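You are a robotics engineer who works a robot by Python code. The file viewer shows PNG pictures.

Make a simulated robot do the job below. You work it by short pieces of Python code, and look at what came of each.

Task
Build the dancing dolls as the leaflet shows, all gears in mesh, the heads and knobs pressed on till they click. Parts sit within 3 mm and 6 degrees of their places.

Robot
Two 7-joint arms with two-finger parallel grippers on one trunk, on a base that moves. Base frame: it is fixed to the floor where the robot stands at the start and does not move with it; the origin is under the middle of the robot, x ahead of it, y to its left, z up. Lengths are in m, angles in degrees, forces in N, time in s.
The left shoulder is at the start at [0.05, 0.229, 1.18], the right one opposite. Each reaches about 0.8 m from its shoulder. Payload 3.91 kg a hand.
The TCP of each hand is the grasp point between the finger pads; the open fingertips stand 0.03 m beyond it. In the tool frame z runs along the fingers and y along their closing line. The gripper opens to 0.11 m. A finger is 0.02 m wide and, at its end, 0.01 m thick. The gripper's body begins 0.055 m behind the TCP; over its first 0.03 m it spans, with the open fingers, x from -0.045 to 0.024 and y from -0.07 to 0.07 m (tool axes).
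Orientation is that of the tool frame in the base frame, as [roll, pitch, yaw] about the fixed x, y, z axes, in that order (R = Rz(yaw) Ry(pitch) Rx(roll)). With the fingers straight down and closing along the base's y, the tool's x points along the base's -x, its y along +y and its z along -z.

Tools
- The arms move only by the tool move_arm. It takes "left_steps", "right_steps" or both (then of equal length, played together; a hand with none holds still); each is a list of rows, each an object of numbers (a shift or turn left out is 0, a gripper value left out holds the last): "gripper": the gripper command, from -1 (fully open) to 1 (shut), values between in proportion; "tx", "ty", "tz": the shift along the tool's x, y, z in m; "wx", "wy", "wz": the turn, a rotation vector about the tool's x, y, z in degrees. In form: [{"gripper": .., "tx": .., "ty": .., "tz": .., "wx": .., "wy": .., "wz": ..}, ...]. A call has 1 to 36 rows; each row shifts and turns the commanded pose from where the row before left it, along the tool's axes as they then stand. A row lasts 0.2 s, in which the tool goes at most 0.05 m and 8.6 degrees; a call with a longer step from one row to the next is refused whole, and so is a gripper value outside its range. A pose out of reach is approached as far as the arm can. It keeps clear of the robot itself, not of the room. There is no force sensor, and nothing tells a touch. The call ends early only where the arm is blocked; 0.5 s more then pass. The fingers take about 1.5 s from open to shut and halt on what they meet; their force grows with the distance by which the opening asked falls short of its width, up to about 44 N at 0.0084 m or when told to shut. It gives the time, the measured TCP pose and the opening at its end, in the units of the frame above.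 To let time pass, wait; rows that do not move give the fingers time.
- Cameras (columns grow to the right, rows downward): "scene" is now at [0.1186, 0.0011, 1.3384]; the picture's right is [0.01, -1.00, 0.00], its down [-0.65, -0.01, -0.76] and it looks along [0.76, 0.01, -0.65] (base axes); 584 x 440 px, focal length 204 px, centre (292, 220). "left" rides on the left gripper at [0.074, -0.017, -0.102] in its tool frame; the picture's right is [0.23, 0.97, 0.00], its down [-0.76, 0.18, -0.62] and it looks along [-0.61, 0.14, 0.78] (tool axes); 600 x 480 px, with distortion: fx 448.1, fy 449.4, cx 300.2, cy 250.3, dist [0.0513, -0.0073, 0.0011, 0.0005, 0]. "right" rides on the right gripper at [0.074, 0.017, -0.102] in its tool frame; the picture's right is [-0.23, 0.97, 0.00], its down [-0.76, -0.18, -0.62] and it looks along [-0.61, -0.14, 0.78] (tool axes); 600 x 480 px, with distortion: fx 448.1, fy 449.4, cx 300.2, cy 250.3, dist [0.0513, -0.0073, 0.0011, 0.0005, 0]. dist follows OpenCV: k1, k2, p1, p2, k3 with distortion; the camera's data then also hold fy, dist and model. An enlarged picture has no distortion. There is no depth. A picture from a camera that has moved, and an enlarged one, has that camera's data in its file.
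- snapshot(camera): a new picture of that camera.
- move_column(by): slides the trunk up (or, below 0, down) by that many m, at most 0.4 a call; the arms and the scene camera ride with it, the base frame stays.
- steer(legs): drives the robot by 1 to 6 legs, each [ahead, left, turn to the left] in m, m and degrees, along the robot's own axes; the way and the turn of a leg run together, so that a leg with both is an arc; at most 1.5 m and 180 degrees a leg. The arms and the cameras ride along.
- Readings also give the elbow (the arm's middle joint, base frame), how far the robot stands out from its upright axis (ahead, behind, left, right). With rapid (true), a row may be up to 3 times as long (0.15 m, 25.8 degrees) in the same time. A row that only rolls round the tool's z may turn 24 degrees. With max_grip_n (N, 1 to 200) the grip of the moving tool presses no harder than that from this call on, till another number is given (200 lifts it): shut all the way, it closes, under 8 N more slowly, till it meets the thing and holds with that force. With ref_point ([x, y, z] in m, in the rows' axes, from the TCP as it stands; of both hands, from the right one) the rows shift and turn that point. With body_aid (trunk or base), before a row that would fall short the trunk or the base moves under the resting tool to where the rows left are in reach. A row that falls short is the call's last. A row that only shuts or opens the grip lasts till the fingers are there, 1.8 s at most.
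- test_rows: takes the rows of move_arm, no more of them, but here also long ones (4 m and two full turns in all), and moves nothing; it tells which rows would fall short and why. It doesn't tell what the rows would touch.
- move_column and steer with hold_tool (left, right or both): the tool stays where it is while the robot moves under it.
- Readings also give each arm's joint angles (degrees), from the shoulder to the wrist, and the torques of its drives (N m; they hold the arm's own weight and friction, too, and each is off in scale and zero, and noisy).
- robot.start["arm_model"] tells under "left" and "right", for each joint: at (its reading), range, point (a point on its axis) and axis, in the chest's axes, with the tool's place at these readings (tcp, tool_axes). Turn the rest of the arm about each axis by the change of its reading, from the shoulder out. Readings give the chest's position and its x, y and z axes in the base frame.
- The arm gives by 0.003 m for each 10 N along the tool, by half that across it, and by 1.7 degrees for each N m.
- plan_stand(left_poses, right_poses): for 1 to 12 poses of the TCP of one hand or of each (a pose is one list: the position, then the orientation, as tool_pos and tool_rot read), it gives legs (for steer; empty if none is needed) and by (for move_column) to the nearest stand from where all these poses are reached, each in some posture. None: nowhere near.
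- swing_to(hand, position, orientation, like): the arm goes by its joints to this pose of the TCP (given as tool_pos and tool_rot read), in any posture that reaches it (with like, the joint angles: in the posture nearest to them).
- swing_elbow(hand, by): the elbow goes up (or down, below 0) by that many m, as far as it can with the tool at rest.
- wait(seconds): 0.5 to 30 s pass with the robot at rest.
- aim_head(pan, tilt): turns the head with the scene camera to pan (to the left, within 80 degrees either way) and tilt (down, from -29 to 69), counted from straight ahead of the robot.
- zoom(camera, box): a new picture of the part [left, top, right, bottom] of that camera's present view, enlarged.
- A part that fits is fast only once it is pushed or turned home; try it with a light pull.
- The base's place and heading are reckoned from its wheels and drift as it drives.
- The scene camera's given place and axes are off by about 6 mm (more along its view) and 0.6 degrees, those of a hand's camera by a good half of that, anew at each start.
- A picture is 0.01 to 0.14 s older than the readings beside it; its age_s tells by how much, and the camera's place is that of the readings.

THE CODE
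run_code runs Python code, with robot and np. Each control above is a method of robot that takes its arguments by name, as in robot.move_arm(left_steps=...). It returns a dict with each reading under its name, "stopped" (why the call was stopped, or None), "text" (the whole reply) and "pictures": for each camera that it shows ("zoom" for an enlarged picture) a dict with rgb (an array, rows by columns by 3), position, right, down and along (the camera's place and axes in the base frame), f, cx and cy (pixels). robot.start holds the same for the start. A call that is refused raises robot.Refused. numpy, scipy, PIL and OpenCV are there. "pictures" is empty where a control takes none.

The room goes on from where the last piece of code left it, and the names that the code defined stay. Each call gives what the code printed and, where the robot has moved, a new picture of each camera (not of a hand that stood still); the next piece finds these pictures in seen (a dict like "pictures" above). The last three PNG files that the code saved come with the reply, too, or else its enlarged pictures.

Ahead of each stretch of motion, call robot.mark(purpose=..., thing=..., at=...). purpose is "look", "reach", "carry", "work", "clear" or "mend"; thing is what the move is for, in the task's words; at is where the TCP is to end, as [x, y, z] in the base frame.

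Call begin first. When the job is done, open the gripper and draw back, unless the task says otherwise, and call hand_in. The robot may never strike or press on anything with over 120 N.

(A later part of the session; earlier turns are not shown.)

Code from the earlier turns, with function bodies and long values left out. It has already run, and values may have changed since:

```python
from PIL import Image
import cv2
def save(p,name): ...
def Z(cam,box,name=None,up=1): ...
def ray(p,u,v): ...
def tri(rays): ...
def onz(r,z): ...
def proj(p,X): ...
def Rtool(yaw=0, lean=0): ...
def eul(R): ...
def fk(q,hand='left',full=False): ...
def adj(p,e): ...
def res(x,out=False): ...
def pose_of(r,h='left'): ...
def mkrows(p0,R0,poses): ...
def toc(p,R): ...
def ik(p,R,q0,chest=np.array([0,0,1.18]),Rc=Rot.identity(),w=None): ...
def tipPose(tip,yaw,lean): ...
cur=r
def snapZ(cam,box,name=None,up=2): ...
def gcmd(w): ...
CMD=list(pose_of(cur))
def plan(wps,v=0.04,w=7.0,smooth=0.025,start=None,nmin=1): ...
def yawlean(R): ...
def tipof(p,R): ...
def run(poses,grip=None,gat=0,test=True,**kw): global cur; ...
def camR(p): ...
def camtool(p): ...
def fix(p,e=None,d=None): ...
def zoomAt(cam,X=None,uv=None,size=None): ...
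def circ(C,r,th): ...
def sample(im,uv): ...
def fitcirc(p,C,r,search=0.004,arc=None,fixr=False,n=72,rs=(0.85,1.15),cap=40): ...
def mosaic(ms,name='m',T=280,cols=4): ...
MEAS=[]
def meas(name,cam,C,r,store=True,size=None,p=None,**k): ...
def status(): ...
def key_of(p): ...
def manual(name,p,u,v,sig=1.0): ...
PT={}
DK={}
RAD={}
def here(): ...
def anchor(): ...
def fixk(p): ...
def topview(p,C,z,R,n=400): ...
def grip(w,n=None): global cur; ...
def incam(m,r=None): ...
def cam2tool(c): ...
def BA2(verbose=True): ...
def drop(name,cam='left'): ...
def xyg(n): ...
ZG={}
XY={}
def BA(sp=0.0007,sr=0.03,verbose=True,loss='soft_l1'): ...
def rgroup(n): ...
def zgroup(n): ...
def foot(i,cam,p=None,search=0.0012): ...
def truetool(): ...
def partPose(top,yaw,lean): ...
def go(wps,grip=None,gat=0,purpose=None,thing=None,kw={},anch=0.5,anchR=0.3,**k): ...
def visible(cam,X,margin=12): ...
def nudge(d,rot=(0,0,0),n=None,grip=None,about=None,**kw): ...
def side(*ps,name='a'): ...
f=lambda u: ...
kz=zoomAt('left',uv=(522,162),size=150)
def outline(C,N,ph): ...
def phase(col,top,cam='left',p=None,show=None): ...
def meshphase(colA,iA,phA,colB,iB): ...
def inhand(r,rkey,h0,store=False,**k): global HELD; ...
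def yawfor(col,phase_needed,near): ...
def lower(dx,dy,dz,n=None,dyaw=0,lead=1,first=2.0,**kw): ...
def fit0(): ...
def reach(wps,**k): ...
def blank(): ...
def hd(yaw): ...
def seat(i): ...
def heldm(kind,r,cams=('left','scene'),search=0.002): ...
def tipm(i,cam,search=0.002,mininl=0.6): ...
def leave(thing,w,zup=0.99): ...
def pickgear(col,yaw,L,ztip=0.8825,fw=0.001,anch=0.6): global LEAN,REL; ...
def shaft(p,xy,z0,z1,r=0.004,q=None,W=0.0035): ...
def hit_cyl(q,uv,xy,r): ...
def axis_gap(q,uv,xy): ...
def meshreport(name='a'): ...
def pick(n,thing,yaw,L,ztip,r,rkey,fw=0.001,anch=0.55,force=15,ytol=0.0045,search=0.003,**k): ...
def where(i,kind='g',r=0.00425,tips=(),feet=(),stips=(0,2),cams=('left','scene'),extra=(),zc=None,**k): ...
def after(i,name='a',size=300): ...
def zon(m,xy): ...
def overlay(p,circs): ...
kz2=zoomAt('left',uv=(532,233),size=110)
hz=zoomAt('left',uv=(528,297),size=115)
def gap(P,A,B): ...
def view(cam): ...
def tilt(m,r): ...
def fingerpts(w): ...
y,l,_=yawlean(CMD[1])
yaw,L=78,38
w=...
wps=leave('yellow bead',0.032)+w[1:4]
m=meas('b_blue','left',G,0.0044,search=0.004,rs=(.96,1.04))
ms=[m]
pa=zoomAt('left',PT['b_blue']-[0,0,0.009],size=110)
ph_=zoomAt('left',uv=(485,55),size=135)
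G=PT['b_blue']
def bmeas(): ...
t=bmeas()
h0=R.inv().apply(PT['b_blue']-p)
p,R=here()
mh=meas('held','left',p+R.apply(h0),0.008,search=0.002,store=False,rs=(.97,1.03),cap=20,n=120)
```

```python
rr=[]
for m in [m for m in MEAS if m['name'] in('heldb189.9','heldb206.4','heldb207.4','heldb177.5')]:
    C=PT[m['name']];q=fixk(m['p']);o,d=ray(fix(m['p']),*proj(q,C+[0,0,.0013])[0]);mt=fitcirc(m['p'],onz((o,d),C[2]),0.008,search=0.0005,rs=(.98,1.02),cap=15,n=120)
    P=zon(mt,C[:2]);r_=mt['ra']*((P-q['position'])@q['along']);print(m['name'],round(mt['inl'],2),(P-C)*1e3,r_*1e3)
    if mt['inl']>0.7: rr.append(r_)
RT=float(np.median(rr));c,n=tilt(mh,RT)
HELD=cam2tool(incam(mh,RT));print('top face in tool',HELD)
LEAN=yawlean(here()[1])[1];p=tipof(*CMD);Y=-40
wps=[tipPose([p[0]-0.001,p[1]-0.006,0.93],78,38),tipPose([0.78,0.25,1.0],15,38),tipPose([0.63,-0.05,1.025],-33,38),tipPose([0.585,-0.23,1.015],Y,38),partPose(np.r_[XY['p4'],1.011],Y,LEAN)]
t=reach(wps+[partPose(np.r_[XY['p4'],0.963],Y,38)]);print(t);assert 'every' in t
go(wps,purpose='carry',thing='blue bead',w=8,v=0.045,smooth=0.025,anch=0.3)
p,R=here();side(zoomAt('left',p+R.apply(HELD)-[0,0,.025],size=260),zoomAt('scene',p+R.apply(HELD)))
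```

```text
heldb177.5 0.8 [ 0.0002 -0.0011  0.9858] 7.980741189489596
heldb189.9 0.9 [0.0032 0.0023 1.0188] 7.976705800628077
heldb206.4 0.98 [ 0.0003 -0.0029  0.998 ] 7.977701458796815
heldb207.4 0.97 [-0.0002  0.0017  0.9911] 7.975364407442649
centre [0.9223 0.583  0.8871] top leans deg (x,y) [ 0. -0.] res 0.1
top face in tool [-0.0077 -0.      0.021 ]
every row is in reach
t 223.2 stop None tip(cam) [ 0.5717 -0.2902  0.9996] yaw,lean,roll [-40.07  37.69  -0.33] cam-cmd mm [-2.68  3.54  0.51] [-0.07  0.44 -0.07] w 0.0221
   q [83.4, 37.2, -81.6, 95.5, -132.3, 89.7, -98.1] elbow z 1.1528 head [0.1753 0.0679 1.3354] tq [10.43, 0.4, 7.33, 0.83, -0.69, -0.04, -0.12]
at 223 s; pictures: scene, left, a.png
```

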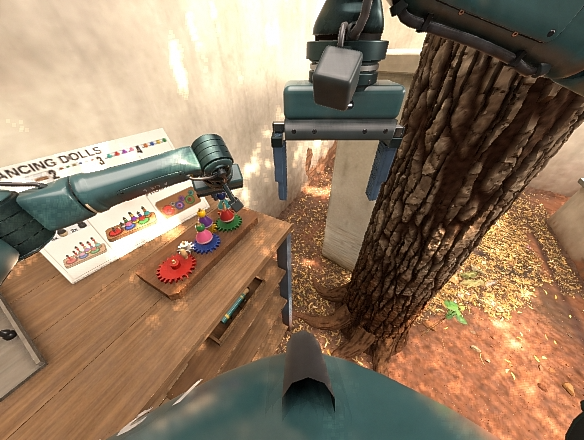

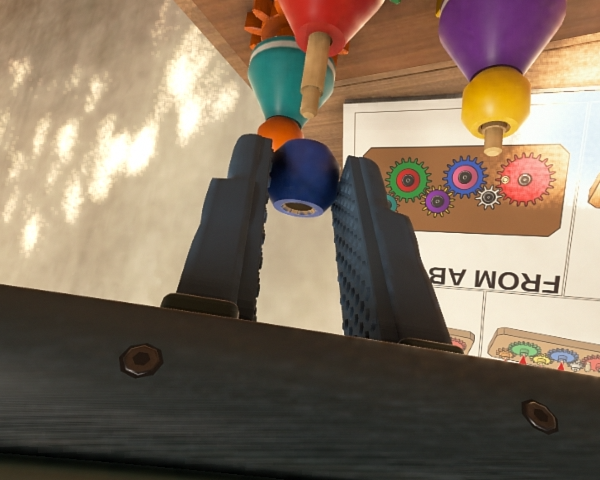

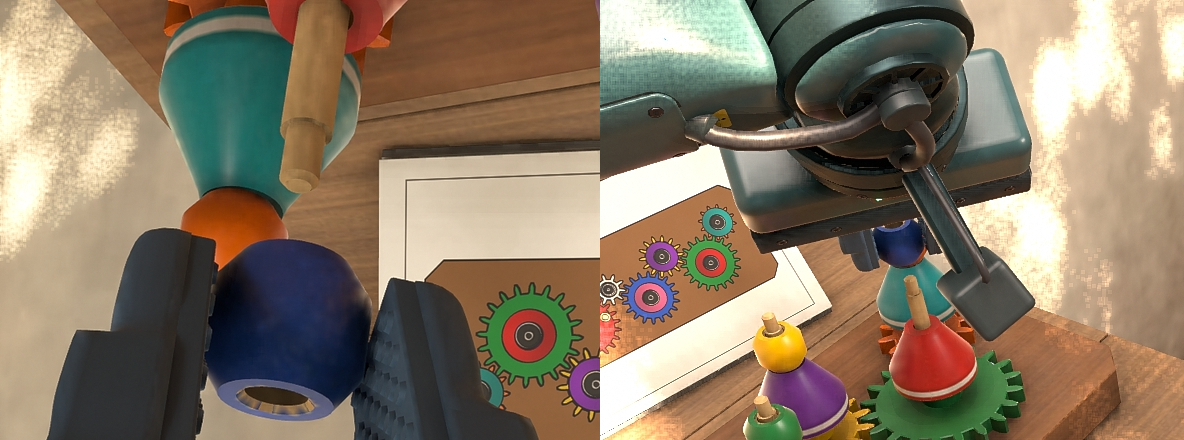

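```python
def whereT(i,r,tips,zc=None,stips=(0,1),**k):
    """the held part is placed by the size of its top face; the hand by the peg tips"""
    global HELD
    ms=[tipm(j,'left',0.003,0.55) for j in tips]+[tipm(j,'scene',0.0008) for j in stips];BA(verbose=False)
    p,R=truetool();p0,R0=here();m=meas('held','left',p0+R0.apply(HELD),r,search=0.0015,store=False,rs=(.97,1.03),cap=20,n=120);c,n=tilt(m,r)
    print('in tool',cam2tool(incam(m,r)));mosaic([x for x in ms if x]+[m],T=150,cols=8);off=(c[:2]-XY['p%d'%i])*1e3;print('OFFSET mm',off.round(2),'z',round(c[2],4))
    if zc:
        try:
            pz=zoomAt('left',np.r_[XY['p%d'%i],np.mean(zc)]);s_=shaft(pz,XY['p%d'%i],*zc,r=0.003998,q=fixk(pz))
            print('by shaft mm',((c[:2]-s_['xy'])*1e3).round(2),'lat %.2f rad %.2f s %.0f'%(s_['lat']*1e3,s_['rad']*1e3,s_['s']))
        except AssertionError: print('shaft not in view')
    return off,c[2],n
off,z,n=whereT(4,RT,(3,4),zc=(0.95,0.96))
```

```text
p3 left C [ 0.6196 -0.242   0.9736] r 3.01 inl 0.74 moved [ 1.75 -0.7 ]
p4 left C [ 0.5768 -0.2953  0.9736] r 3.02 inl 0.61 moved [ 1.82 -1.21]
p0 scene C [ 0.5867 -0.0951  0.9195] r 3.01 inl 1.00 moved [ 0.04 -0.06]
p1 scene C [ 0.6148 -0.1527  0.9195] r 2.99 inl 0.92 moved [ 0.09 -0.03]
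cost 86.6 n 249 big 0 [] now [('left', [-0.8, 0.47, -0.44], [0.01, -0.0, -0.01]), ('scene', [-0.01, 0.01, -0.01], [0.0, 0.0, -0.0])]
held left C [ 0.5716 -0.2902  1.0114] r 7.90 inl 0.80 moved [-0.63  0.4 ]
centre [ 0.5713 -0.29    1.0108] top leans deg (x,y) [ 0.3 -0.2] res 0.1
in tool [-0.0079  0.      0.0218]
OFFSET mm [-3.86  4.21] z 1.0108
by shaft mm [-3.7   4.16] lat -0.04 rad -0.17 s 58
at 223 s; pictures: m.png
```

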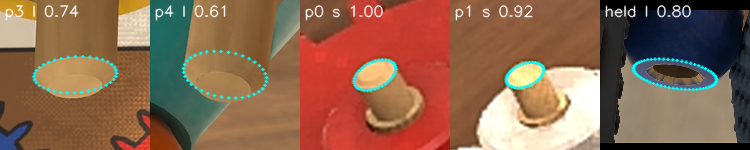

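```python
lower(3.0,-3.5,(0.9975-z)*1e3)
off,z,n=whereT(4,RT,(3,4),zc=(0.95,0.96))
```

```text
t 224.1 stop None tip(cam) [ 0.5736 -0.2928  0.984 ] yaw,lean,roll [-40.09  37.71  -0.25] cam-cmd mm [-3.75  4.45 -1.87] [-0.02  0.37 -0.09] w 0.0221
   q [82.2, 36.9, -82.3, 94.3, -133.5, 88.0, -98.0] elbow z 1.1446 head [0.1754 0.0679 1.3354] tq [10.84, -0.23, 7.38, 0.62, -0.66, -0.01, -0.12]
p3 left C [ 0.615  -0.2404  0.9738] r 2.95 inl 0.72 moved [-2.82  0.86]
p4 left C [ 0.5728 -0.2917  0.9738] r 2.83 inl 0.17 moved [-2.36  2.5 ]
p0 scene C [ 0.5868 -0.0951  0.9197] r 3.03 inl 1.00 moved [ 0.11 -0.01]
p1 scene C [ 0.6148 -0.1527  0.9197] r 3.00 inl 0.92 moved [ 0.12 -0.03]
cost 88.2 n 252 big 0 [] now [('left', [0.33, -0.45, 0.99], [-0.0, -0.01, -0.0]), ('scene', [-0.02, -0.0, -0.02], [0.0, 0.0, -0.0])]
held left C [ 0.5735 -0.2927  0.9958] r 7.89 inl 0.87 moved [-0.67  0.44]
centre [ 0.5744 -0.2936  0.9965] top leans deg (x,y) [ 0.2 -0.2] res 0.1
in tool [-0.0079  0.0001  0.0218]
OFFSET mm [-0.73  0.61] z 0.9965
by shaft mm [-0.82  0.6 ] lat 0.06 rad 0.07 s 53
at 224 s; pictures: scene, left, m.png
```

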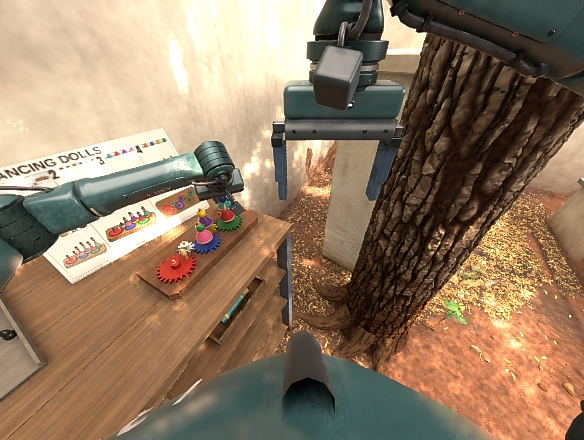

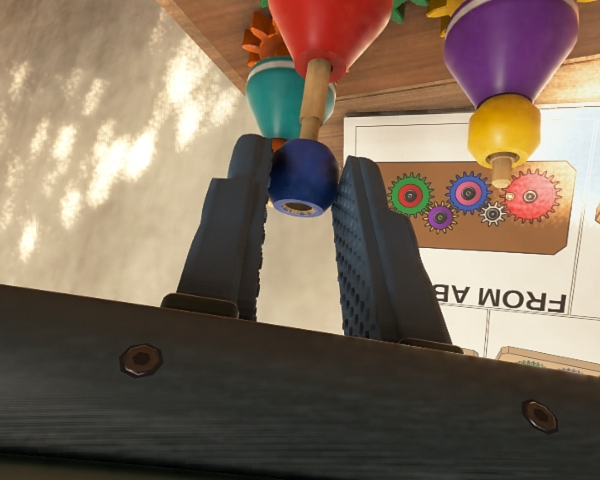

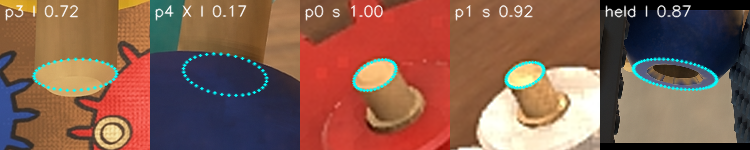

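```python
lower(0.8,-0.6,(0.9645-z)*1e3,lead=2,first=1.5)
top=after(4,size=200)
```

```text
t 226.0 stop None tip(cam) [ 0.5762 -0.2954  0.9533] yaw,lean,roll [-39.87  37.78  -0.04] cam-cmd mm [-2.09  2.31 -0.56] [0.1  0.18 0.13] w 0.021
   q [79.4, 36.4, -84.0, 93.0, -136.1, 85.2, -96.4] elbow z 1.1284 head [0.1752 0.0685 1.3354] tq [10.15, -0.96, 6.87, 0.73, -0.6, -0.53, -0.12]
top now [ 0.5767 -0.2958  0.9651]
at 226 s; pictures: scene, left, a.png
```

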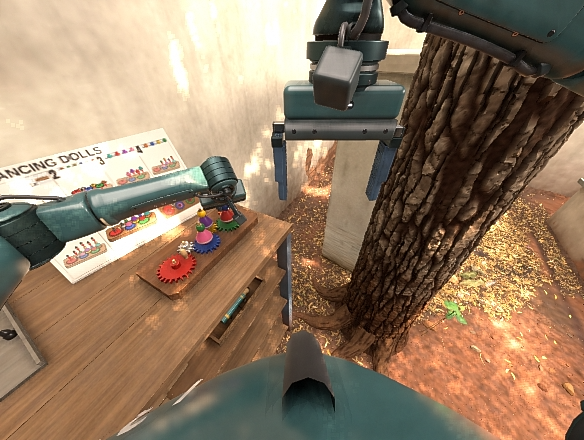

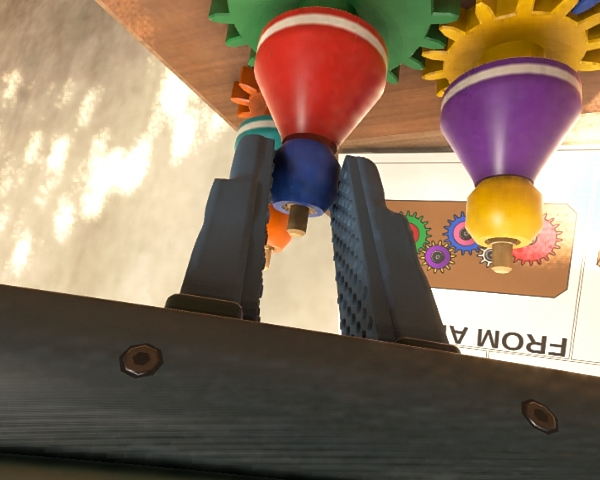

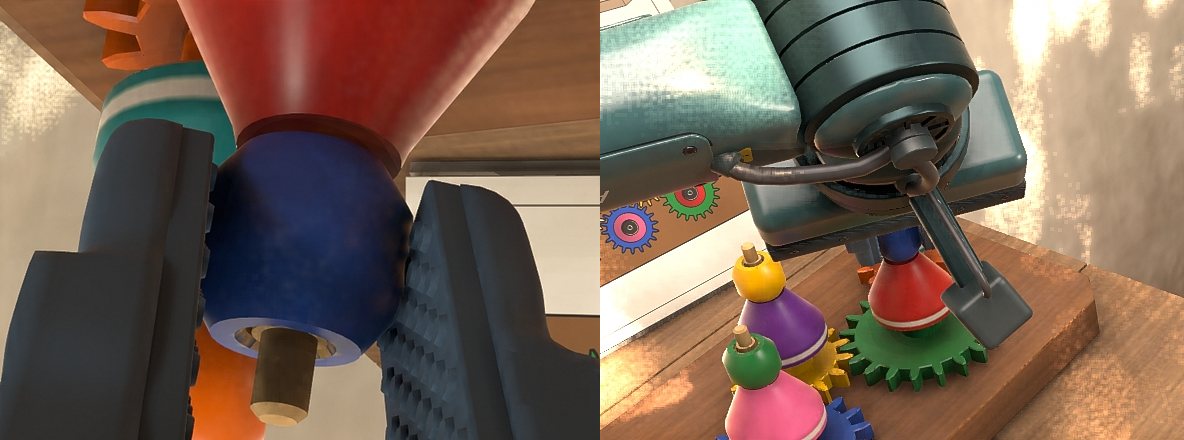

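```python
mk=fitcirc(kz2,onz(ray(fix(kz2),636/1.5,636/1.5),0.8927),0.0015,search=0.0004,cap=20,n=48);mk['name']='k1';MEAS.append(mk);print(mk['r'],mk['inl'])
mk=fitcirc(kz,onz(ray(fix(kz),589/1.5,673/1.5),0.8927),0.0015,search=0.0004,cap=20,n=48);mk['name']='k1';MEAS.append(mk);print(mk['r'],mk['inl'])
BA(verbose=False);print(PT['k1'],ZG['k'],ZG['h'])
q=fixk(kz2);xy=onz(ray(q,636/1.5,636/1.5),ZG['k'])[:2]
for uv in[(153,310),(200,396),(246,476),(555,90),(620,172),(683,255),(330,540),(700,350),(734,490)]: print('knob',np.round(axis_gap(q,np.array(uv)/1.5,xy),4),end=';')
q=fixk(hz);xy=onz(ray(q,599/1.5,625/1.5),ZG['h'])[:2];PT['h3']=np.r_[xy,ZG['h']];print('\nh3',xy)
for uv in[(168,265),(185,350),(222,430),(243,476),(330,548),(570,115),(625,175),(685,262),(705,410)]: print('head',np.round(axis_gap(q,np.array(uv)/1.5,xy),4),end=';')
G=PT['k1']
wps=leave('blue bead',0.030,zup=0.995)+[tipPose([0.63,-0.05,1.02],-25,22),tipPose([0.69,0.25,0.98],0,3),tipPose([G[0],G[1],0.925],3,0)]
print(reach(wps+[tipPose([G[0],G[1],0.869],3,0)]))
go(wps,purpose='reach',thing='knob',w=8,v=0.047,smooth=0.02)
ms=[meas('k1','left',G,0.0015,search=0.004,cap=20,n=48,rs=(.96,1.04))]
if visible('left',PT['h4']): ms.append(meas('h4','left',PT['h4'],0.003,search=0.003,cap=15))
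BA(verbose=False);print(PT['k1']);mosaic(ms,T=160)
Image.fromarray(zoomAt('scene',np.array([0.6,-0.22,0.94]),size=105)['rgb']).resize((1168,880),Image.LANCZOS).save('a.png')
```

```text
0.0015129337039149111 0.875
0.0015021680288877027 0.8541666666666666
cost 88.5 n 254 big 0 [] now []
[0.7091 0.3416 0.8938] 0.8937932294438017 0.8956193554848422
knob [0.0089 0.8659];knob [0.0089 0.8721];knob [0.0089 0.8776];knob [0.009  0.8663];knob [0.0091 0.8725];knob [0.009  0.8783];knob [0.0074 0.8828];knob [0.0075 0.883 ];knob [0.0055 0.8899];
h3 [0.881 0.468]
head [0.0095 0.8677];head [0.0105 0.8733];head [0.0105 0.8787];head [0.0105 0.8817];head [0.0084 0.8871];head [0.0099 0.8693];head [0.0105 0.874 ];head [0.0106 0.8801];head [0.008  0.8877];t 226.5 stop None tip(cam) [ 0.5749 -0.2948  0.9529] yaw,lean,roll [-40.3   37.97   0.08] cam-cmd mm [-3.45  3.02 -1.02] [ 0.07 -0.04 -0.3 ] w 0.03
   q [79.4, 36.4, -84.1, 92.9, -136.2, 84.8, -96.7] elbow z 1.1284 head [0.1753 0.068  1.3353] tq [10.68, 0.44, 7.54, 1.0, -0.53, 0.02, -0.17]
every row is in reach
t 230.6 stop None tip(cam) [0.7071 0.3447 0.925 ] yaw,lean,roll [ 2.96 -0.03  0.21] cam-cmd mm [-1.94  2.95  0.02] [ 0.2   0.04 -0.04] w 0.03
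   q [81.9, 138.8, -95.7, 112.1, -88.7, 77.6, -138.6] elbow z 1.2075 head [0.1753 0.0679 1.3401] tq [-1.93, 1.0, 6.9, -0.96, 0.15, 0.12, -0.18]
k1 left C [0.708  0.3416 0.8938] r 1.49 inl 0.94 moved [-1.09 -0.04]
h4 left C [0.7428 0.3443 0.8956] r 3.09 inl 0.40 moved [-0.95  0.11]
cost 92.4 n 256 big 0 [] now [('left', [0.77, -0.09, 0.16], [0.0, -0.0, -0.01])]
[0.7089 0.3415 0.8937]
at 231 s; pictures: scene, left, m.png, a.png
```

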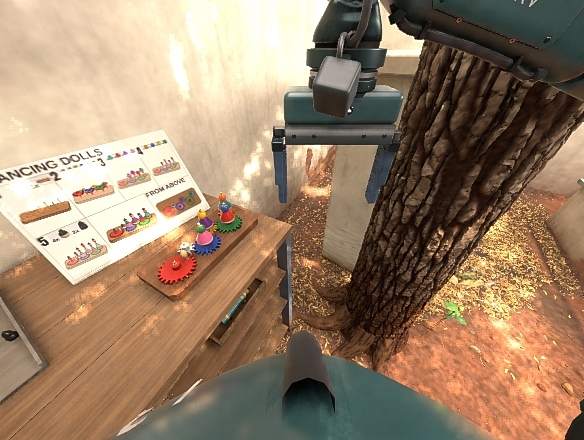

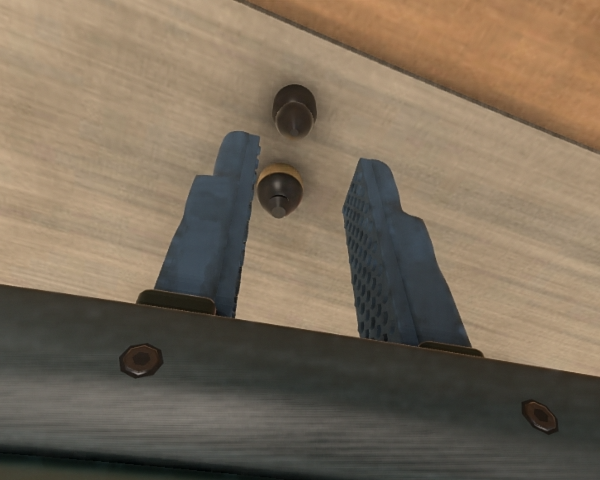

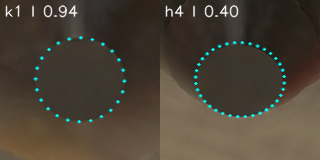

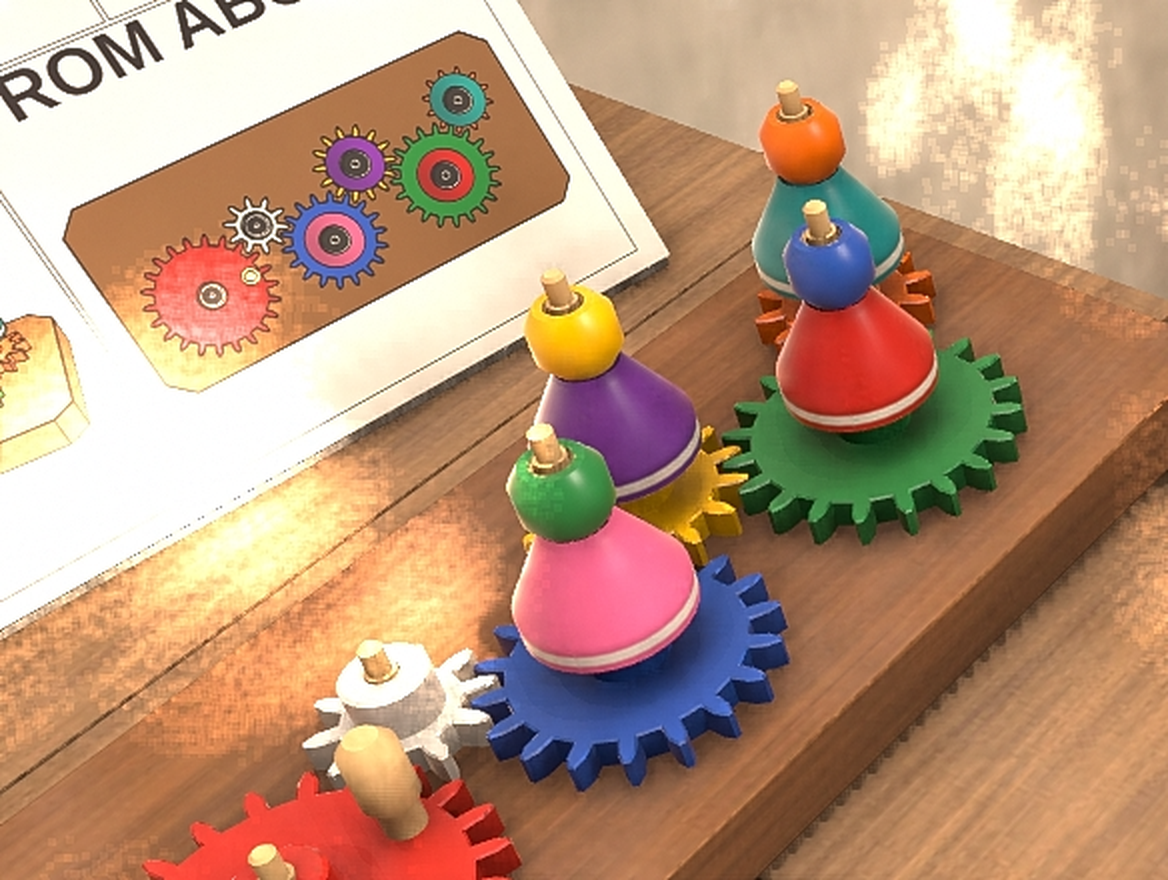

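```python
drop('h4')
def pick2(n,thing,yaw,L,ztip,r,rkey,refs=(),fw=0.0,anch=0.55,force=40,ytol=0.0045):
    global HELD,LEAN
    G=PT[n];go([tipPose(np.r_[G[:2],ztip]+fw*hd(yaw),yaw,L)],v=0.018,anch=anch,purpose='reach',thing=thing)
    k=dict(cap=20,n=60,rs=(.97,1.03));ms=[meas(n,'left',PT[n],r,search=0.003,**k)]
    for x in refs:
        if visible('left',PT[x]):
            ms.append(meas(x,'left',PT[x],0.003 if x[0]=='h' else 0.0015,search=0.002,**k))
            if ms[-1]['inl']<0.6: drop(x)
    BA(verbose=False);p,R=truetool();h0=R.inv().apply(PT[n]-p);print('before',h0,'tip',tipof(p,R));mosaic(ms,T=160,cols=6)
    assert abs(h0[1])<ytol and abs(tipof(p,R)[2]-ztip)<0.0025 and ms[0]['inl']>0.5
    grip(0,force);p,R=here();m=meas('held','left',p+R.apply(h0*[1,0,1]),r,search=0.0025,store=False,**k)
    hs=cam2tool(incam(m,RAD[rkey]));o=cam2tool(np.zeros(3));d=hs-o;up=R.inv().apply([0,0,1.0]);hz_=o+d*((h0-o)@up)/(d@up)
    print('in hand by size',hs,'by height',hz_);HELD=0.3*hs+0.7*hz_;LEAN=yawlean(R)[1];mosaic(ms+[m],T=160,cols=6)
    side(zoomAt('left',p+R.apply(HELD)-[0,0,.015],size=170))
pick2('k1','knob',3,0,0.8697,0.0015,'knob',refs=('h4',),ytol=0.005)
```

```text
t 232.0 stop None tip(cam) [0.7105 0.3405 0.8702] yaw,lean,roll [2.9  0.06 0.14] cam-cmd mm [ 1.51 -1.15  0.51] [ 0.15 -0.05 -0.1 ] w 0.03
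   q [82.8, 135.5, -104.9, 110.0, -92.1, 69.6, -137.1] elbow z 1.1959 head [0.1753 0.068  1.3352] tq [-1.35, 0.53, 6.24, -0.5, -0.01, 0.04, -0.13]
k1 left C [0.7072 0.3435 0.8937] r 1.47 inl 0.27 moved [-1.68  2.01]
h4 left C [0.7438 0.344  0.8956] r 2.98 inl 0.93 moved [ 0.07 -0.2 ]
cost 109.4 n 257 big 1 [('k1', ('left', 27.6), [-37.7, 32.6])] now [('left', [0.33, -0.22, -0.07], [-0.0, 0.0, 0.01])]
before [0.0032 0.0033 0.0064] tip [0.7108 0.3402 0.8701]
Traceback (most recent call last):
  File "code110", line 16, in <module>
    pick2('k1','knob',3,0,0.8697,0.0015,'knob',refs=('h4',),ytol=0.005)
    ~~~~~^^^^^^^^^^^^^^^^^^^^^^^^^^^^^^^^^^^^^^^^^^^^^^^^^^^^^^^^^^^^^^
  File "code110", line 11, in pick2
    assert abs(h0[1])<ytol and abs(tipof(p,R)[2]-ztip)<0.0025 and ms[0]['inl']>0.5
           ^^^^^^^^^^^^^^^^^^^^^^^^^^^^^^^^^^^^^^^^^^^^^^^^^^^^^^^^^^^^^^^^^^^^^^^
AssertionError
at 232 s; pictures: scene, left, m.png
```

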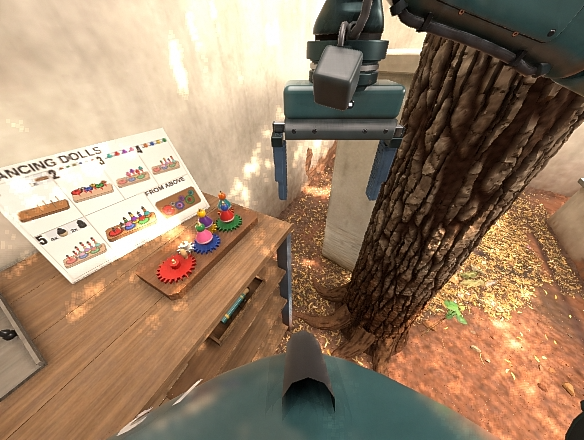

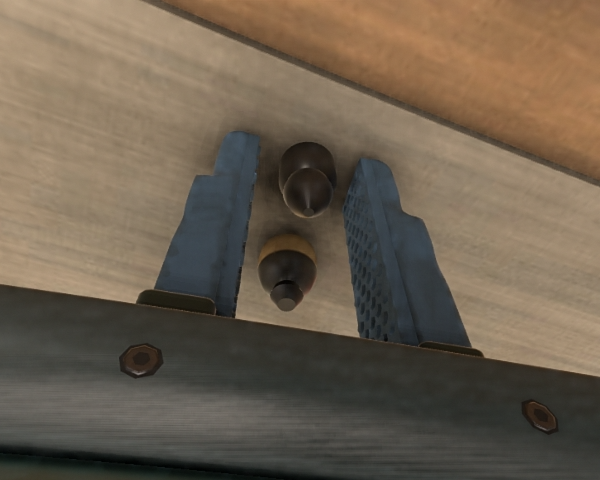

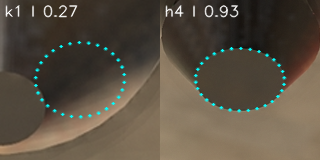

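```python
drop('k1');XY['k1']=np.array([0.7089,0.3415]);BA(verbose=False)
def seenat(X):
    """where a true point appears under the camera's given (unrefined) place"""
    d=DK.get(('left',cur['time']),np.zeros(6));return np.array(X)-d[:3]
KK=dict(cap=6,n=60,rs=(.97,1.03))
m=meas('k1','left',seenat(PT['k1']),0.0015,search=0.0008,**KK);BA(verbose=False)
def close2(n,r,rkey,force=40,ms=()):
    global HELD,LEAN
    p,R=truetool();h0=R.inv().apply(PT[n]-p);print('before',h0,'tip',tipof(p,R))
    grip(0,force);p,R=here();m=meas('held','left',p+R.apply(h0*[1,0,1]),r,search=0.001,store=False,**KK)
    hs=cam2tool(incam(m,RAD[rkey]));o=cam2tool(np.zeros(3));d=hs-o;up=R.inv().apply([0,0,1.0]);hz_=o+d*((h0-o)@up)/(d@up)
    print('in hand by size',hs,'by height',hz_);HELD=0.3*hs+0.7*hz_;LEAN=yawlean(R)[1];mosaic(list(ms)+[m],T=160,cols=6)
    side(zoomAt('left',p+R.apply(HELD)-[0,0,.015],size=170));return m
assert m['inl']>0.6
close2('k1',0.0015,'knob',ms=[m])
```

```text
cost 89.5 n 256 big 0 [] now [('left', [-0.2, 0.13, 0.13], [0.0, 0.0, 0.0])]
k1 left C [0.7091 0.3412 0.8936] r 1.57 inl 0.33 moved [-0.03 -0.2 ]
cost 94.5 n 257 big 0 [] now [('left', [-0.28, 0.2, 0.24], [0.0, 0.0, -0.01])]
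Traceback (most recent call last):
  File "code111", line 14, in <module>
    assert m['inl']>0.6
           ^^^^^^^^^^^^
AssertionError
at 232 s; pictures: 1015_zoom.png
```

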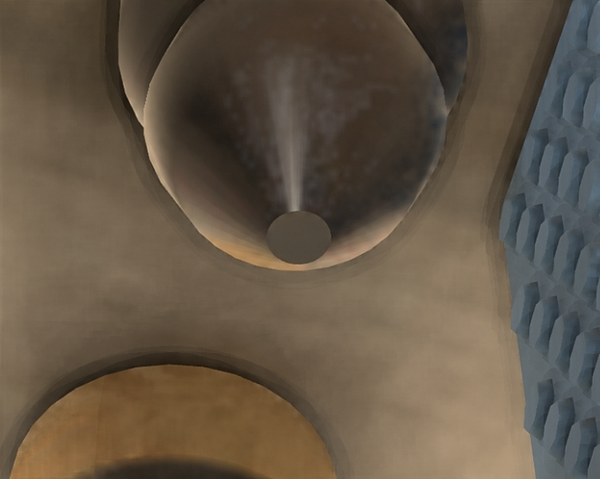

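```python
def flat(name,C,r,search=0.002,cam='left',store=True,p=None):
    p=p or zoomAt(cam,C);q=fix(p);im=cv2.GaussianBlur(p['rgb'].astype(np.float32),(0,0),0.9);C=np.array(C,float)
    th=np.linspace(0,2*np.pi,40,endpoint=False);uv=proj(q,circ(C,r,th));c=proj(q,C)[0];nn=uv-c;nn/=np.linalg.norm(nn,axis=1)[:,None]
    S=search*q['f']/((C-q['position'])@q['along']);g=np.arange(-S,S+.1,1.0);D=np.stack(np.meshgrid(g,g),-1).reshape(-1,1,2)
    a,b,c_=[sample(im,uv+D+k*nn) for k in(1.6,-1.6,-5)]
    sc=np.minimum(np.linalg.norm(a-b,axis=-1),10).mean(1)-np.minimum(np.linalg.norm(b-c_,axis=-1),10).mean(1)
    C=onz(ray(q,*(c+D[sc.argmax(),0])),C[2]);return meas(name,cam,C,r,search=0,store=store,p=p,n=72)
m=flat('k1',seenat(PT['k1']),0.0015);BA(verbose=False)
def close2(n,r,rkey,force=40,ms=()):
    global HELD,LEAN
    p,R=truetool();h0=R.inv().apply(PT[n]-p);print('before',h0,'tip',tipof(p,R))
    grip(0,force);p,R=here();m=flat('held',p+R.apply(h0*[1,0,1]),r,store=False)
    hs=cam2tool(incam(m,RAD[rkey]));o=cam2tool(np.zeros(3));d=hs-o;up=R.inv().apply([0,0,1.0]);hz_=o+d*((h0-o)@up)/(d@up)
    print('in hand by size',hs,'by height',hz_);HELD=0.25*hs+0.75*hz_;LEAN=yawlean(R)[1];mosaic(list(ms)+[m],T=160,cols=6)
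    side(zoomAt('left',p+R.apply(HELD)-[0,0,.015],size=170));return m
assert m['inl']>0.7
m=close2('k1',0.0015,'knob',ms=[m])
```

```text
k1 left C [0.7092 0.3414 0.8934] r 1.49 inl 0.93 moved [0.06 0.04]
cost 90.0 n 257 big 0 [] now [('left', [-0.3, 0.13, 0.27], [0.0, 0.0, -0.01])]
before [0.0012 0.0011 0.0068] tip [0.7102 0.3406 0.8705]
t 232.8 stop None tip(cam) [0.7106 0.3404 0.8701] yaw,lean,roll [2.9  0.06 0.15] cam-cmd mm [ 1.62 -1.25  0.42] [ 0.15 -0.05 -0.1 ] w 0.016
   q [82.8, 135.5, -104.9, 110.0, -92.2, 69.6, -137.1] elbow z 1.1959 head [0.1753 0.0679 1.3352] tq [-1.8, 0.92, 6.63, -0.13, 0.04, 0.11, -0.15]
held left C [0.7093 0.3404 0.8933] r 1.50 inl 0.94 moved [0.04 0.01]
in hand by size [0.0012 0.0002 0.0069] by height [0.0012 0.0002 0.0068]
at 233 s; pictures: scene, left, m.png, a.png
```

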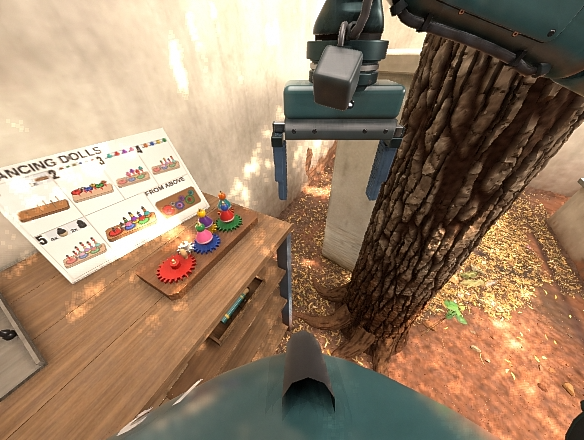

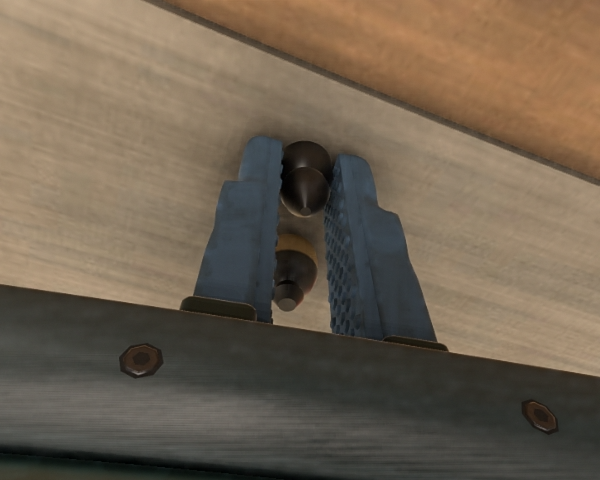

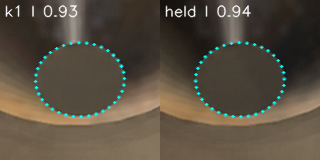

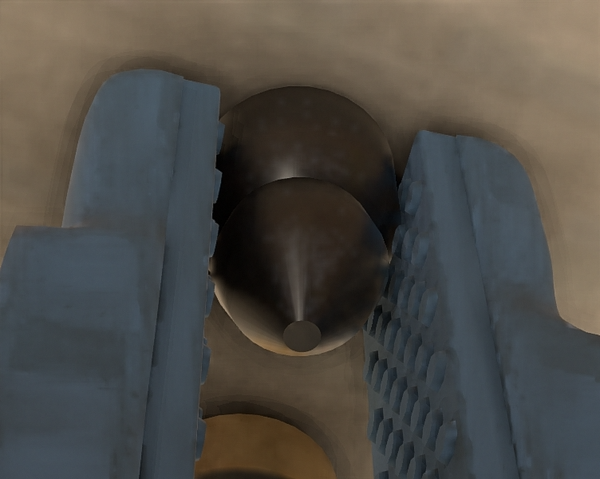

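```python
def whereF(i,r,rkey,tips,stips=(0,2),mix=0.3):
    """the held part is placed by its flat top; the hand by the peg tips"""
    ms=[tipm(j,'left',0.003,0.6) for j in tips]+[tipm(j,'scene',0.0008) for j in stips];BA(verbose=False)
    p0,R0=here();m=flat('held',p0+R0.apply(HELD),r,store=False,search=0.0015);hs=cam2tool(incam(m,RAD[rkey]));o=cam2tool(np.zeros(3));d=(hs-o)/np.linalg.norm(hs-o)
    h=o+d*((1-mix)*((HELD-o)@d)+mix*np.linalg.norm(hs-o));p,R=truetool();c=p+R.apply(h)
    mosaic([x for x in ms if x]+[m],T=150,cols=8);off=(c[:2]-XY['p%d'%i])*1e3;print('in tool',h,'by size',hs,'lean,roll',np.round(yawlean(R)[1:],2),'OFFSET mm',off.round(2),'z',round(c[2],4));return off,c[2]
p=tipof(*CMD);Y=-3
wps=[tipPose([p[0],p[1],0.925],3,0),tipPose([0.65,0.14,0.985],0,0),tipPose([0.618,-0.08,0.985],Y,0),partPose(np.r_[XY['p1'],0.972],Y,LEAN)]
print(reach(wps+[partPose(np.r_[XY['p1'],0.928],Y,0)]))
go(wps,purpose='carry',thing='knob',w=8,v=0.045,smooth=0.03,anch=0.3)
off,z=whereF(1,0.0015,'knob',(0,1,2,3))
```

```text
every row is in reach
t 236.3 stop None tip(cam) [ 0.6144 -0.1542  0.9523] yaw,lean,roll [-3.05 -0.2  -0.01] cam-cmd mm [-1.39 -1.27  3.47] [ 0.01  0.26 -0.05] w 0.016
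   q [81.0, 54.4, -78.0, 90.7, -95.1, 94.7, -81.6] elbow z 1.1513 head [0.1753 0.068  1.3363] tq [9.27, 0.93, 7.39, 0.76, -0.05, 0.03, -0.14]
p0 left C [ 0.5866 -0.0959  0.9196] r 2.99 inl 1.00 moved [-0.08 -0.81]
p1 left C [ 0.6145 -0.1534  0.9196] r 2.99 inl 0.93 moved [-0.27 -0.73]
p2 left C [ 0.5756 -0.1934  0.9736] r 2.99 inl 1.00 moved [-0.21 -0.54]
p0 scene C [ 0.5868 -0.095   0.9196] r 3.00 inl 1.00 moved [0.06 0.06]
p2 scene C [ 0.5759 -0.1929  0.9736] r 3.03 inl 0.90 moved [ 0.04 -0.01]
cost 92.6 n 262 big 0 [] now [('left', [0.07, 0.6, 0.42], [-0.0, 0.0, 0.04]), ('scene', [-0.01, -0.02, -0.01], [-0.0, 0.0, -0.0])]
held left C [ 0.6133 -0.1539  0.9755] r 1.49 inl 0.88 moved [ 0.11 -0.05]
in tool [0.0011 0.0002 0.007 ] by size [0.0008 0.0003 0.0074] lean,roll [-0.21 -0.01] OFFSET mm [-1.22 -0.55] z 0.9757
at 236 s; pictures: scene, left, m.png
```

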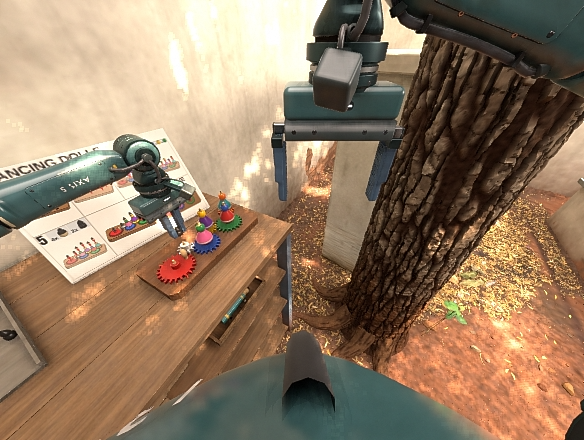

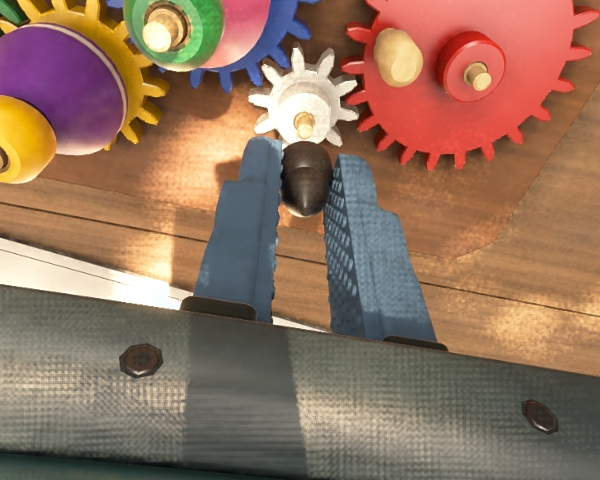

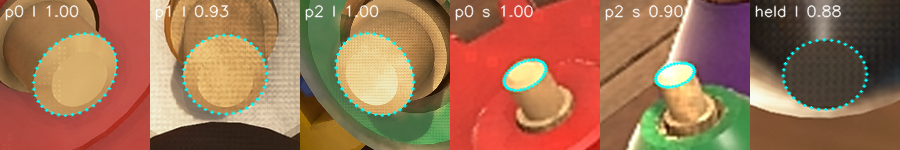

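```python
lower(0.3,0.15,(0.949-z)*1e3)
off,z=whereF(1,0.0015,'knob',(0,2))
```

```text
t 237.6 stop None tip(cam) [ 0.6148 -0.1536  0.9256] yaw,lean,roll [-2.95 -0.18  0.02] cam-cmd mm [-1.37 -0.83  3.44] [0.04 0.24 0.05] w 0.016
   q [78.1, 54.5, -79.0, 90.4, -96.8, 91.3, -82.0] elbow z 1.1405 head [0.1753 0.0679 1.3362] tq [9.48, 0.62, 7.26, 0.68, 0.01, 0.04, -0.15]
p0 left C [ 0.5862 -0.0951  0.9196] r 3.02 inl 1.00 moved [-0.57  0.07]
p2 left C [ 0.5754 -0.1939  0.9736] r 3.04 inl 0.99 moved [-0.45 -1.02]
p0 scene C [ 0.5866 -0.0951  0.9196] r 3.01 inl 1.00 moved [-0.13 -0.01]
p2 scene C [ 0.5756 -0.1929  0.9736] r 3.05 inl 0.92 moved [-0.21 -0.02]
cost 95.5 n 266 big 0 [] now [('left', [0.86, 0.56, -1.16], [-0.0, -0.01, -0.01]), ('scene', [0.04, 0.02, 0.03], [-0.0, -0.0, 0.0])]
held left C [ 0.6137 -0.1533  0.9487] r 1.49 inl 0.93 moved [ 0.06 -0.01]
in tool [0.0011 0.0002 0.007 ] by size [0.0008 0.0003 0.0074] lean,roll [-0.17  0.02] OFFSET mm [-0.04 -0.01] z 0.9474
at 238 s; pictures: scene, left, m.png
```

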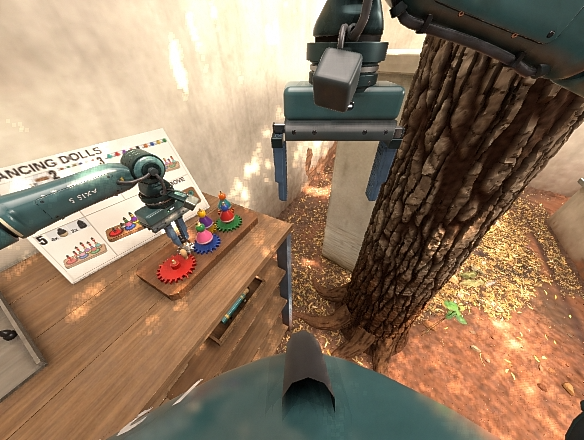

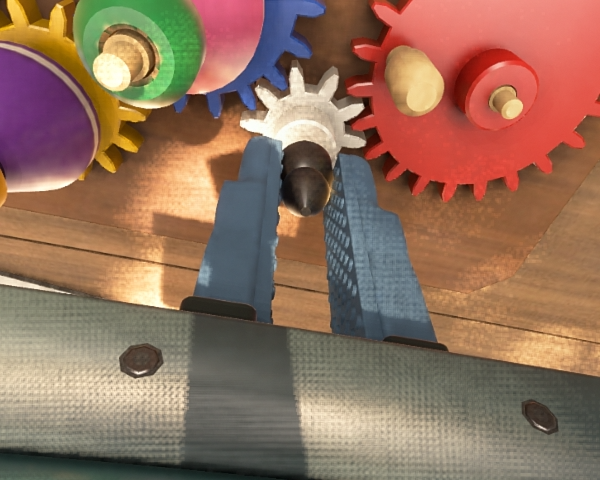

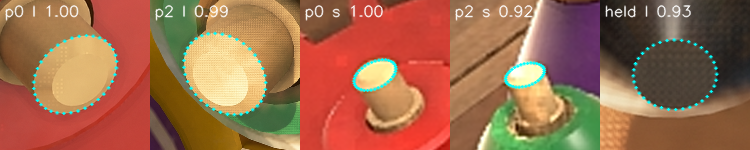

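```python
tq0=np.array(cur['left_joint torques'])
def force():
    q=cur['left_joint angles'];T,Rt,pts,ax=fk(q,full=True);tip=T+Rt@[0,0,.03];J=np.cross(ax,tip-pts);Rc=np.array(cur['chest axes']).T
    F=np.linalg.lstsq(J[:6],(np.array(cur['left_joint torques'])-tq0)[:6],rcond=None)[0];print('hand pushes with about',(Rc@F).round(1),'N')
robot.mark(purpose='work',thing='knob',at=[float(x) for x in CMD[0]-[0,0,0.013]])
nudge([0,0,-13],n=4);force()
off,z=whereF(1,0.0015,'knob',(0,2))
p,R=here();side(zoomAt('left',p+R.apply(HELD)-[0,0,.02],size=170),zoomAt('scene',p+R.apply(HELD)))
```

```text
t 238.7 stop None tip(cam) [ 0.6156 -0.1523  0.9147] yaw,lean,roll [-2.89 -0.05 -0.11] cam-cmd mm [-0.56  0.5   5.57] [-0.11  0.11  0.11] w 0.0158
   q [77.1, 54.4, -79.2, 90.1, -97.5, 90.1, -82.3] elbow z 1.1402 head [0.1746 0.0687 1.3365] tq [6.31, 0.38, 4.23, 0.45, 0.08, -0.4, -0.15]
   dq [-1.  -0.1 -0.2 -0.3 -0.7 -1.2 -0.3]
hand pushes with about [ 0.1 -0.7 -8.3] N
p0 left C [ 0.5862 -0.0953  0.9197] r 2.97 inl 0.99 moved [-0.52 -0.06]
p2 left C [ 0.5753 -0.1922  0.9737] r 2.95 inl 0.99 moved [-0.5   0.78]
p0 scene C [ 0.5865 -0.0952  0.9197] r 3.00 inl 1.00 moved [-0.15  0.03]
p2 scene C [ 0.5757 -0.1929  0.9737] r 3.03 inl 0.96 moved [-0.11  0.04]
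cost 97.5 n 270 big 0 [] now [('left', [0.13, -0.41, 0.8], [0.01, -0.02, -0.03]), ('scene', [0.03, 0.0, 0.03], [-0.0, -0.0, 0.0])]
held left C [ 0.6145 -0.1522  0.9378] r 1.50 inl 0.92 moved [ 0.06 -0.  ]
in tool [0.0012 0.     0.0069] by size [0.0011 0.     0.007 ] lean,roll [-0.03 -0.1 ] OFFSET mm [0.01 0.1 ] z 0.9386
at 239 s; pictures: scene, left, m.png, a.png
```

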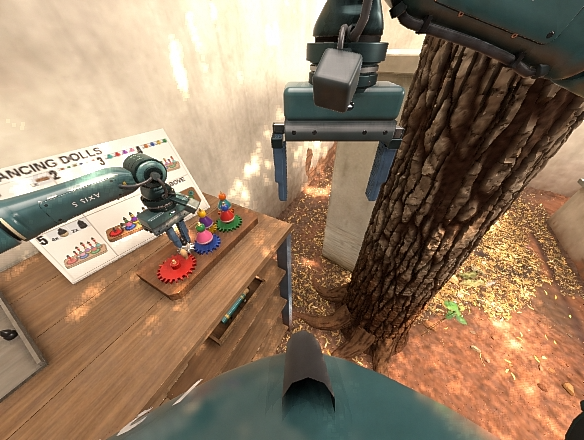

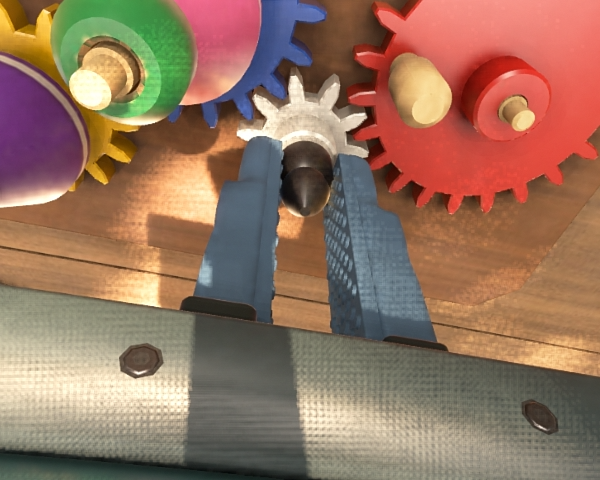

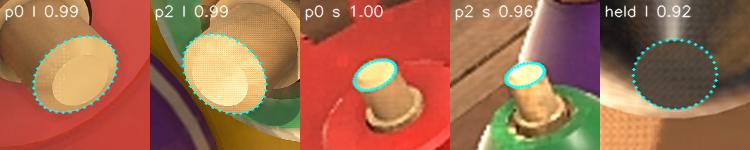

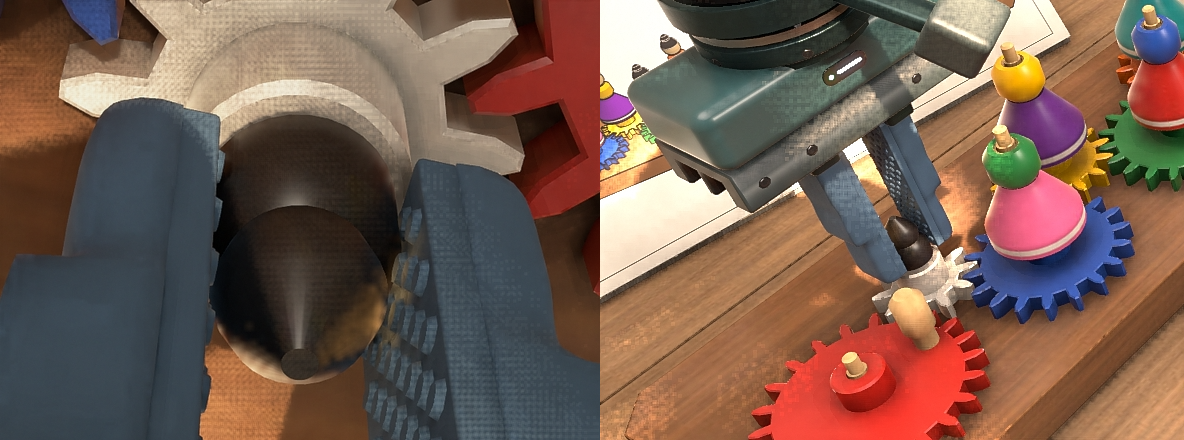

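```python
import inspect
print(CMD); print(HELD, LEAN)
blank()
```

```text
[array([ 0.6162, -0.1527,  0.9391]), Rotation.from_matrix(array([[-0.9986,  0.0523,  0.001 ],
                            [ 0.0523,  0.9986, -0.0001],
                            [-0.001 ,  0.    , -1.    ]]))]
[0.0012 0.0002 0.0069] 0.05739096757296909
at 239 s; pictures: m.png
```

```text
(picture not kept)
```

```python
robot.mark(purpose='work',thing='knob',at=[0.6147,-0.1527,0.9455])
nudge([0,0,-4.5],n=3);force();print(whereF(1,0.0015,'knob',[0,2,3,4]));after(1)
```

```text
t 239.4 stop None tip(cam) [ 0.6156 -0.1523  0.9146] yaw,lean,roll [-2.89 -0.   -0.2 ] cam-cmd mm [-0.59  0.54 10.  ] [-0.19  0.07  0.11] w 0.0158
   q [77.0, 54.4, -79.2, 89.9, -97.5, 90.0, -82.4] elbow z 1.1358 head [0.174  0.0694 1.3366] tq [4.37, -0.13, 2.12, 0.4, 0.05, -0.64, -0.1]
   dq [-0.1  0.   0.  -0.2  0.  -0.1 -0.1]
hand pushes with about [ -0.2  -1.6 -13.8] N
p0 left C [ 0.5861 -0.0952  0.9196] r 2.97 inl 0.99 moved [-0.51 -0.05]
p2 left C [ 0.5753 -0.1922  0.9736] r 2.96 inl 0.97 moved [-0.47  0.76]
p0 scene C [ 0.5866 -0.0951  0.9196] r 2.98 inl 1.00 moved [-0.05  0.04]
p2 scene C [ 0.5757 -0.1929  0.9736] r 3.04 inl 0.93 moved [-0.06  0.02]
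cost 99.8 n 274 big 0 [] now [('left', [0.12, -0.42, 0.75], [0.02, -0.02, -0.04]), ('scene', [0.01, -0.01, 0.01], [-0.0, -0.0, 0.0])]
held left C [ 0.6145 -0.1522  0.9378] r 1.50 inl 0.94 moved [0.08 0.  ]
in tool [ 0.0011 -0.      0.0069] by size [ 0.0011 -0.      0.0069] lean,roll [ 0.02 -0.18] OFFSET mm [0.03 0.06] z 0.9386
(array([0.0302, 0.0624]), np.float64(0.9385595675241033))
top now [ 0.6144 -0.152   0.9378]
at 239 s; pictures: scene, m.png, a.png
```

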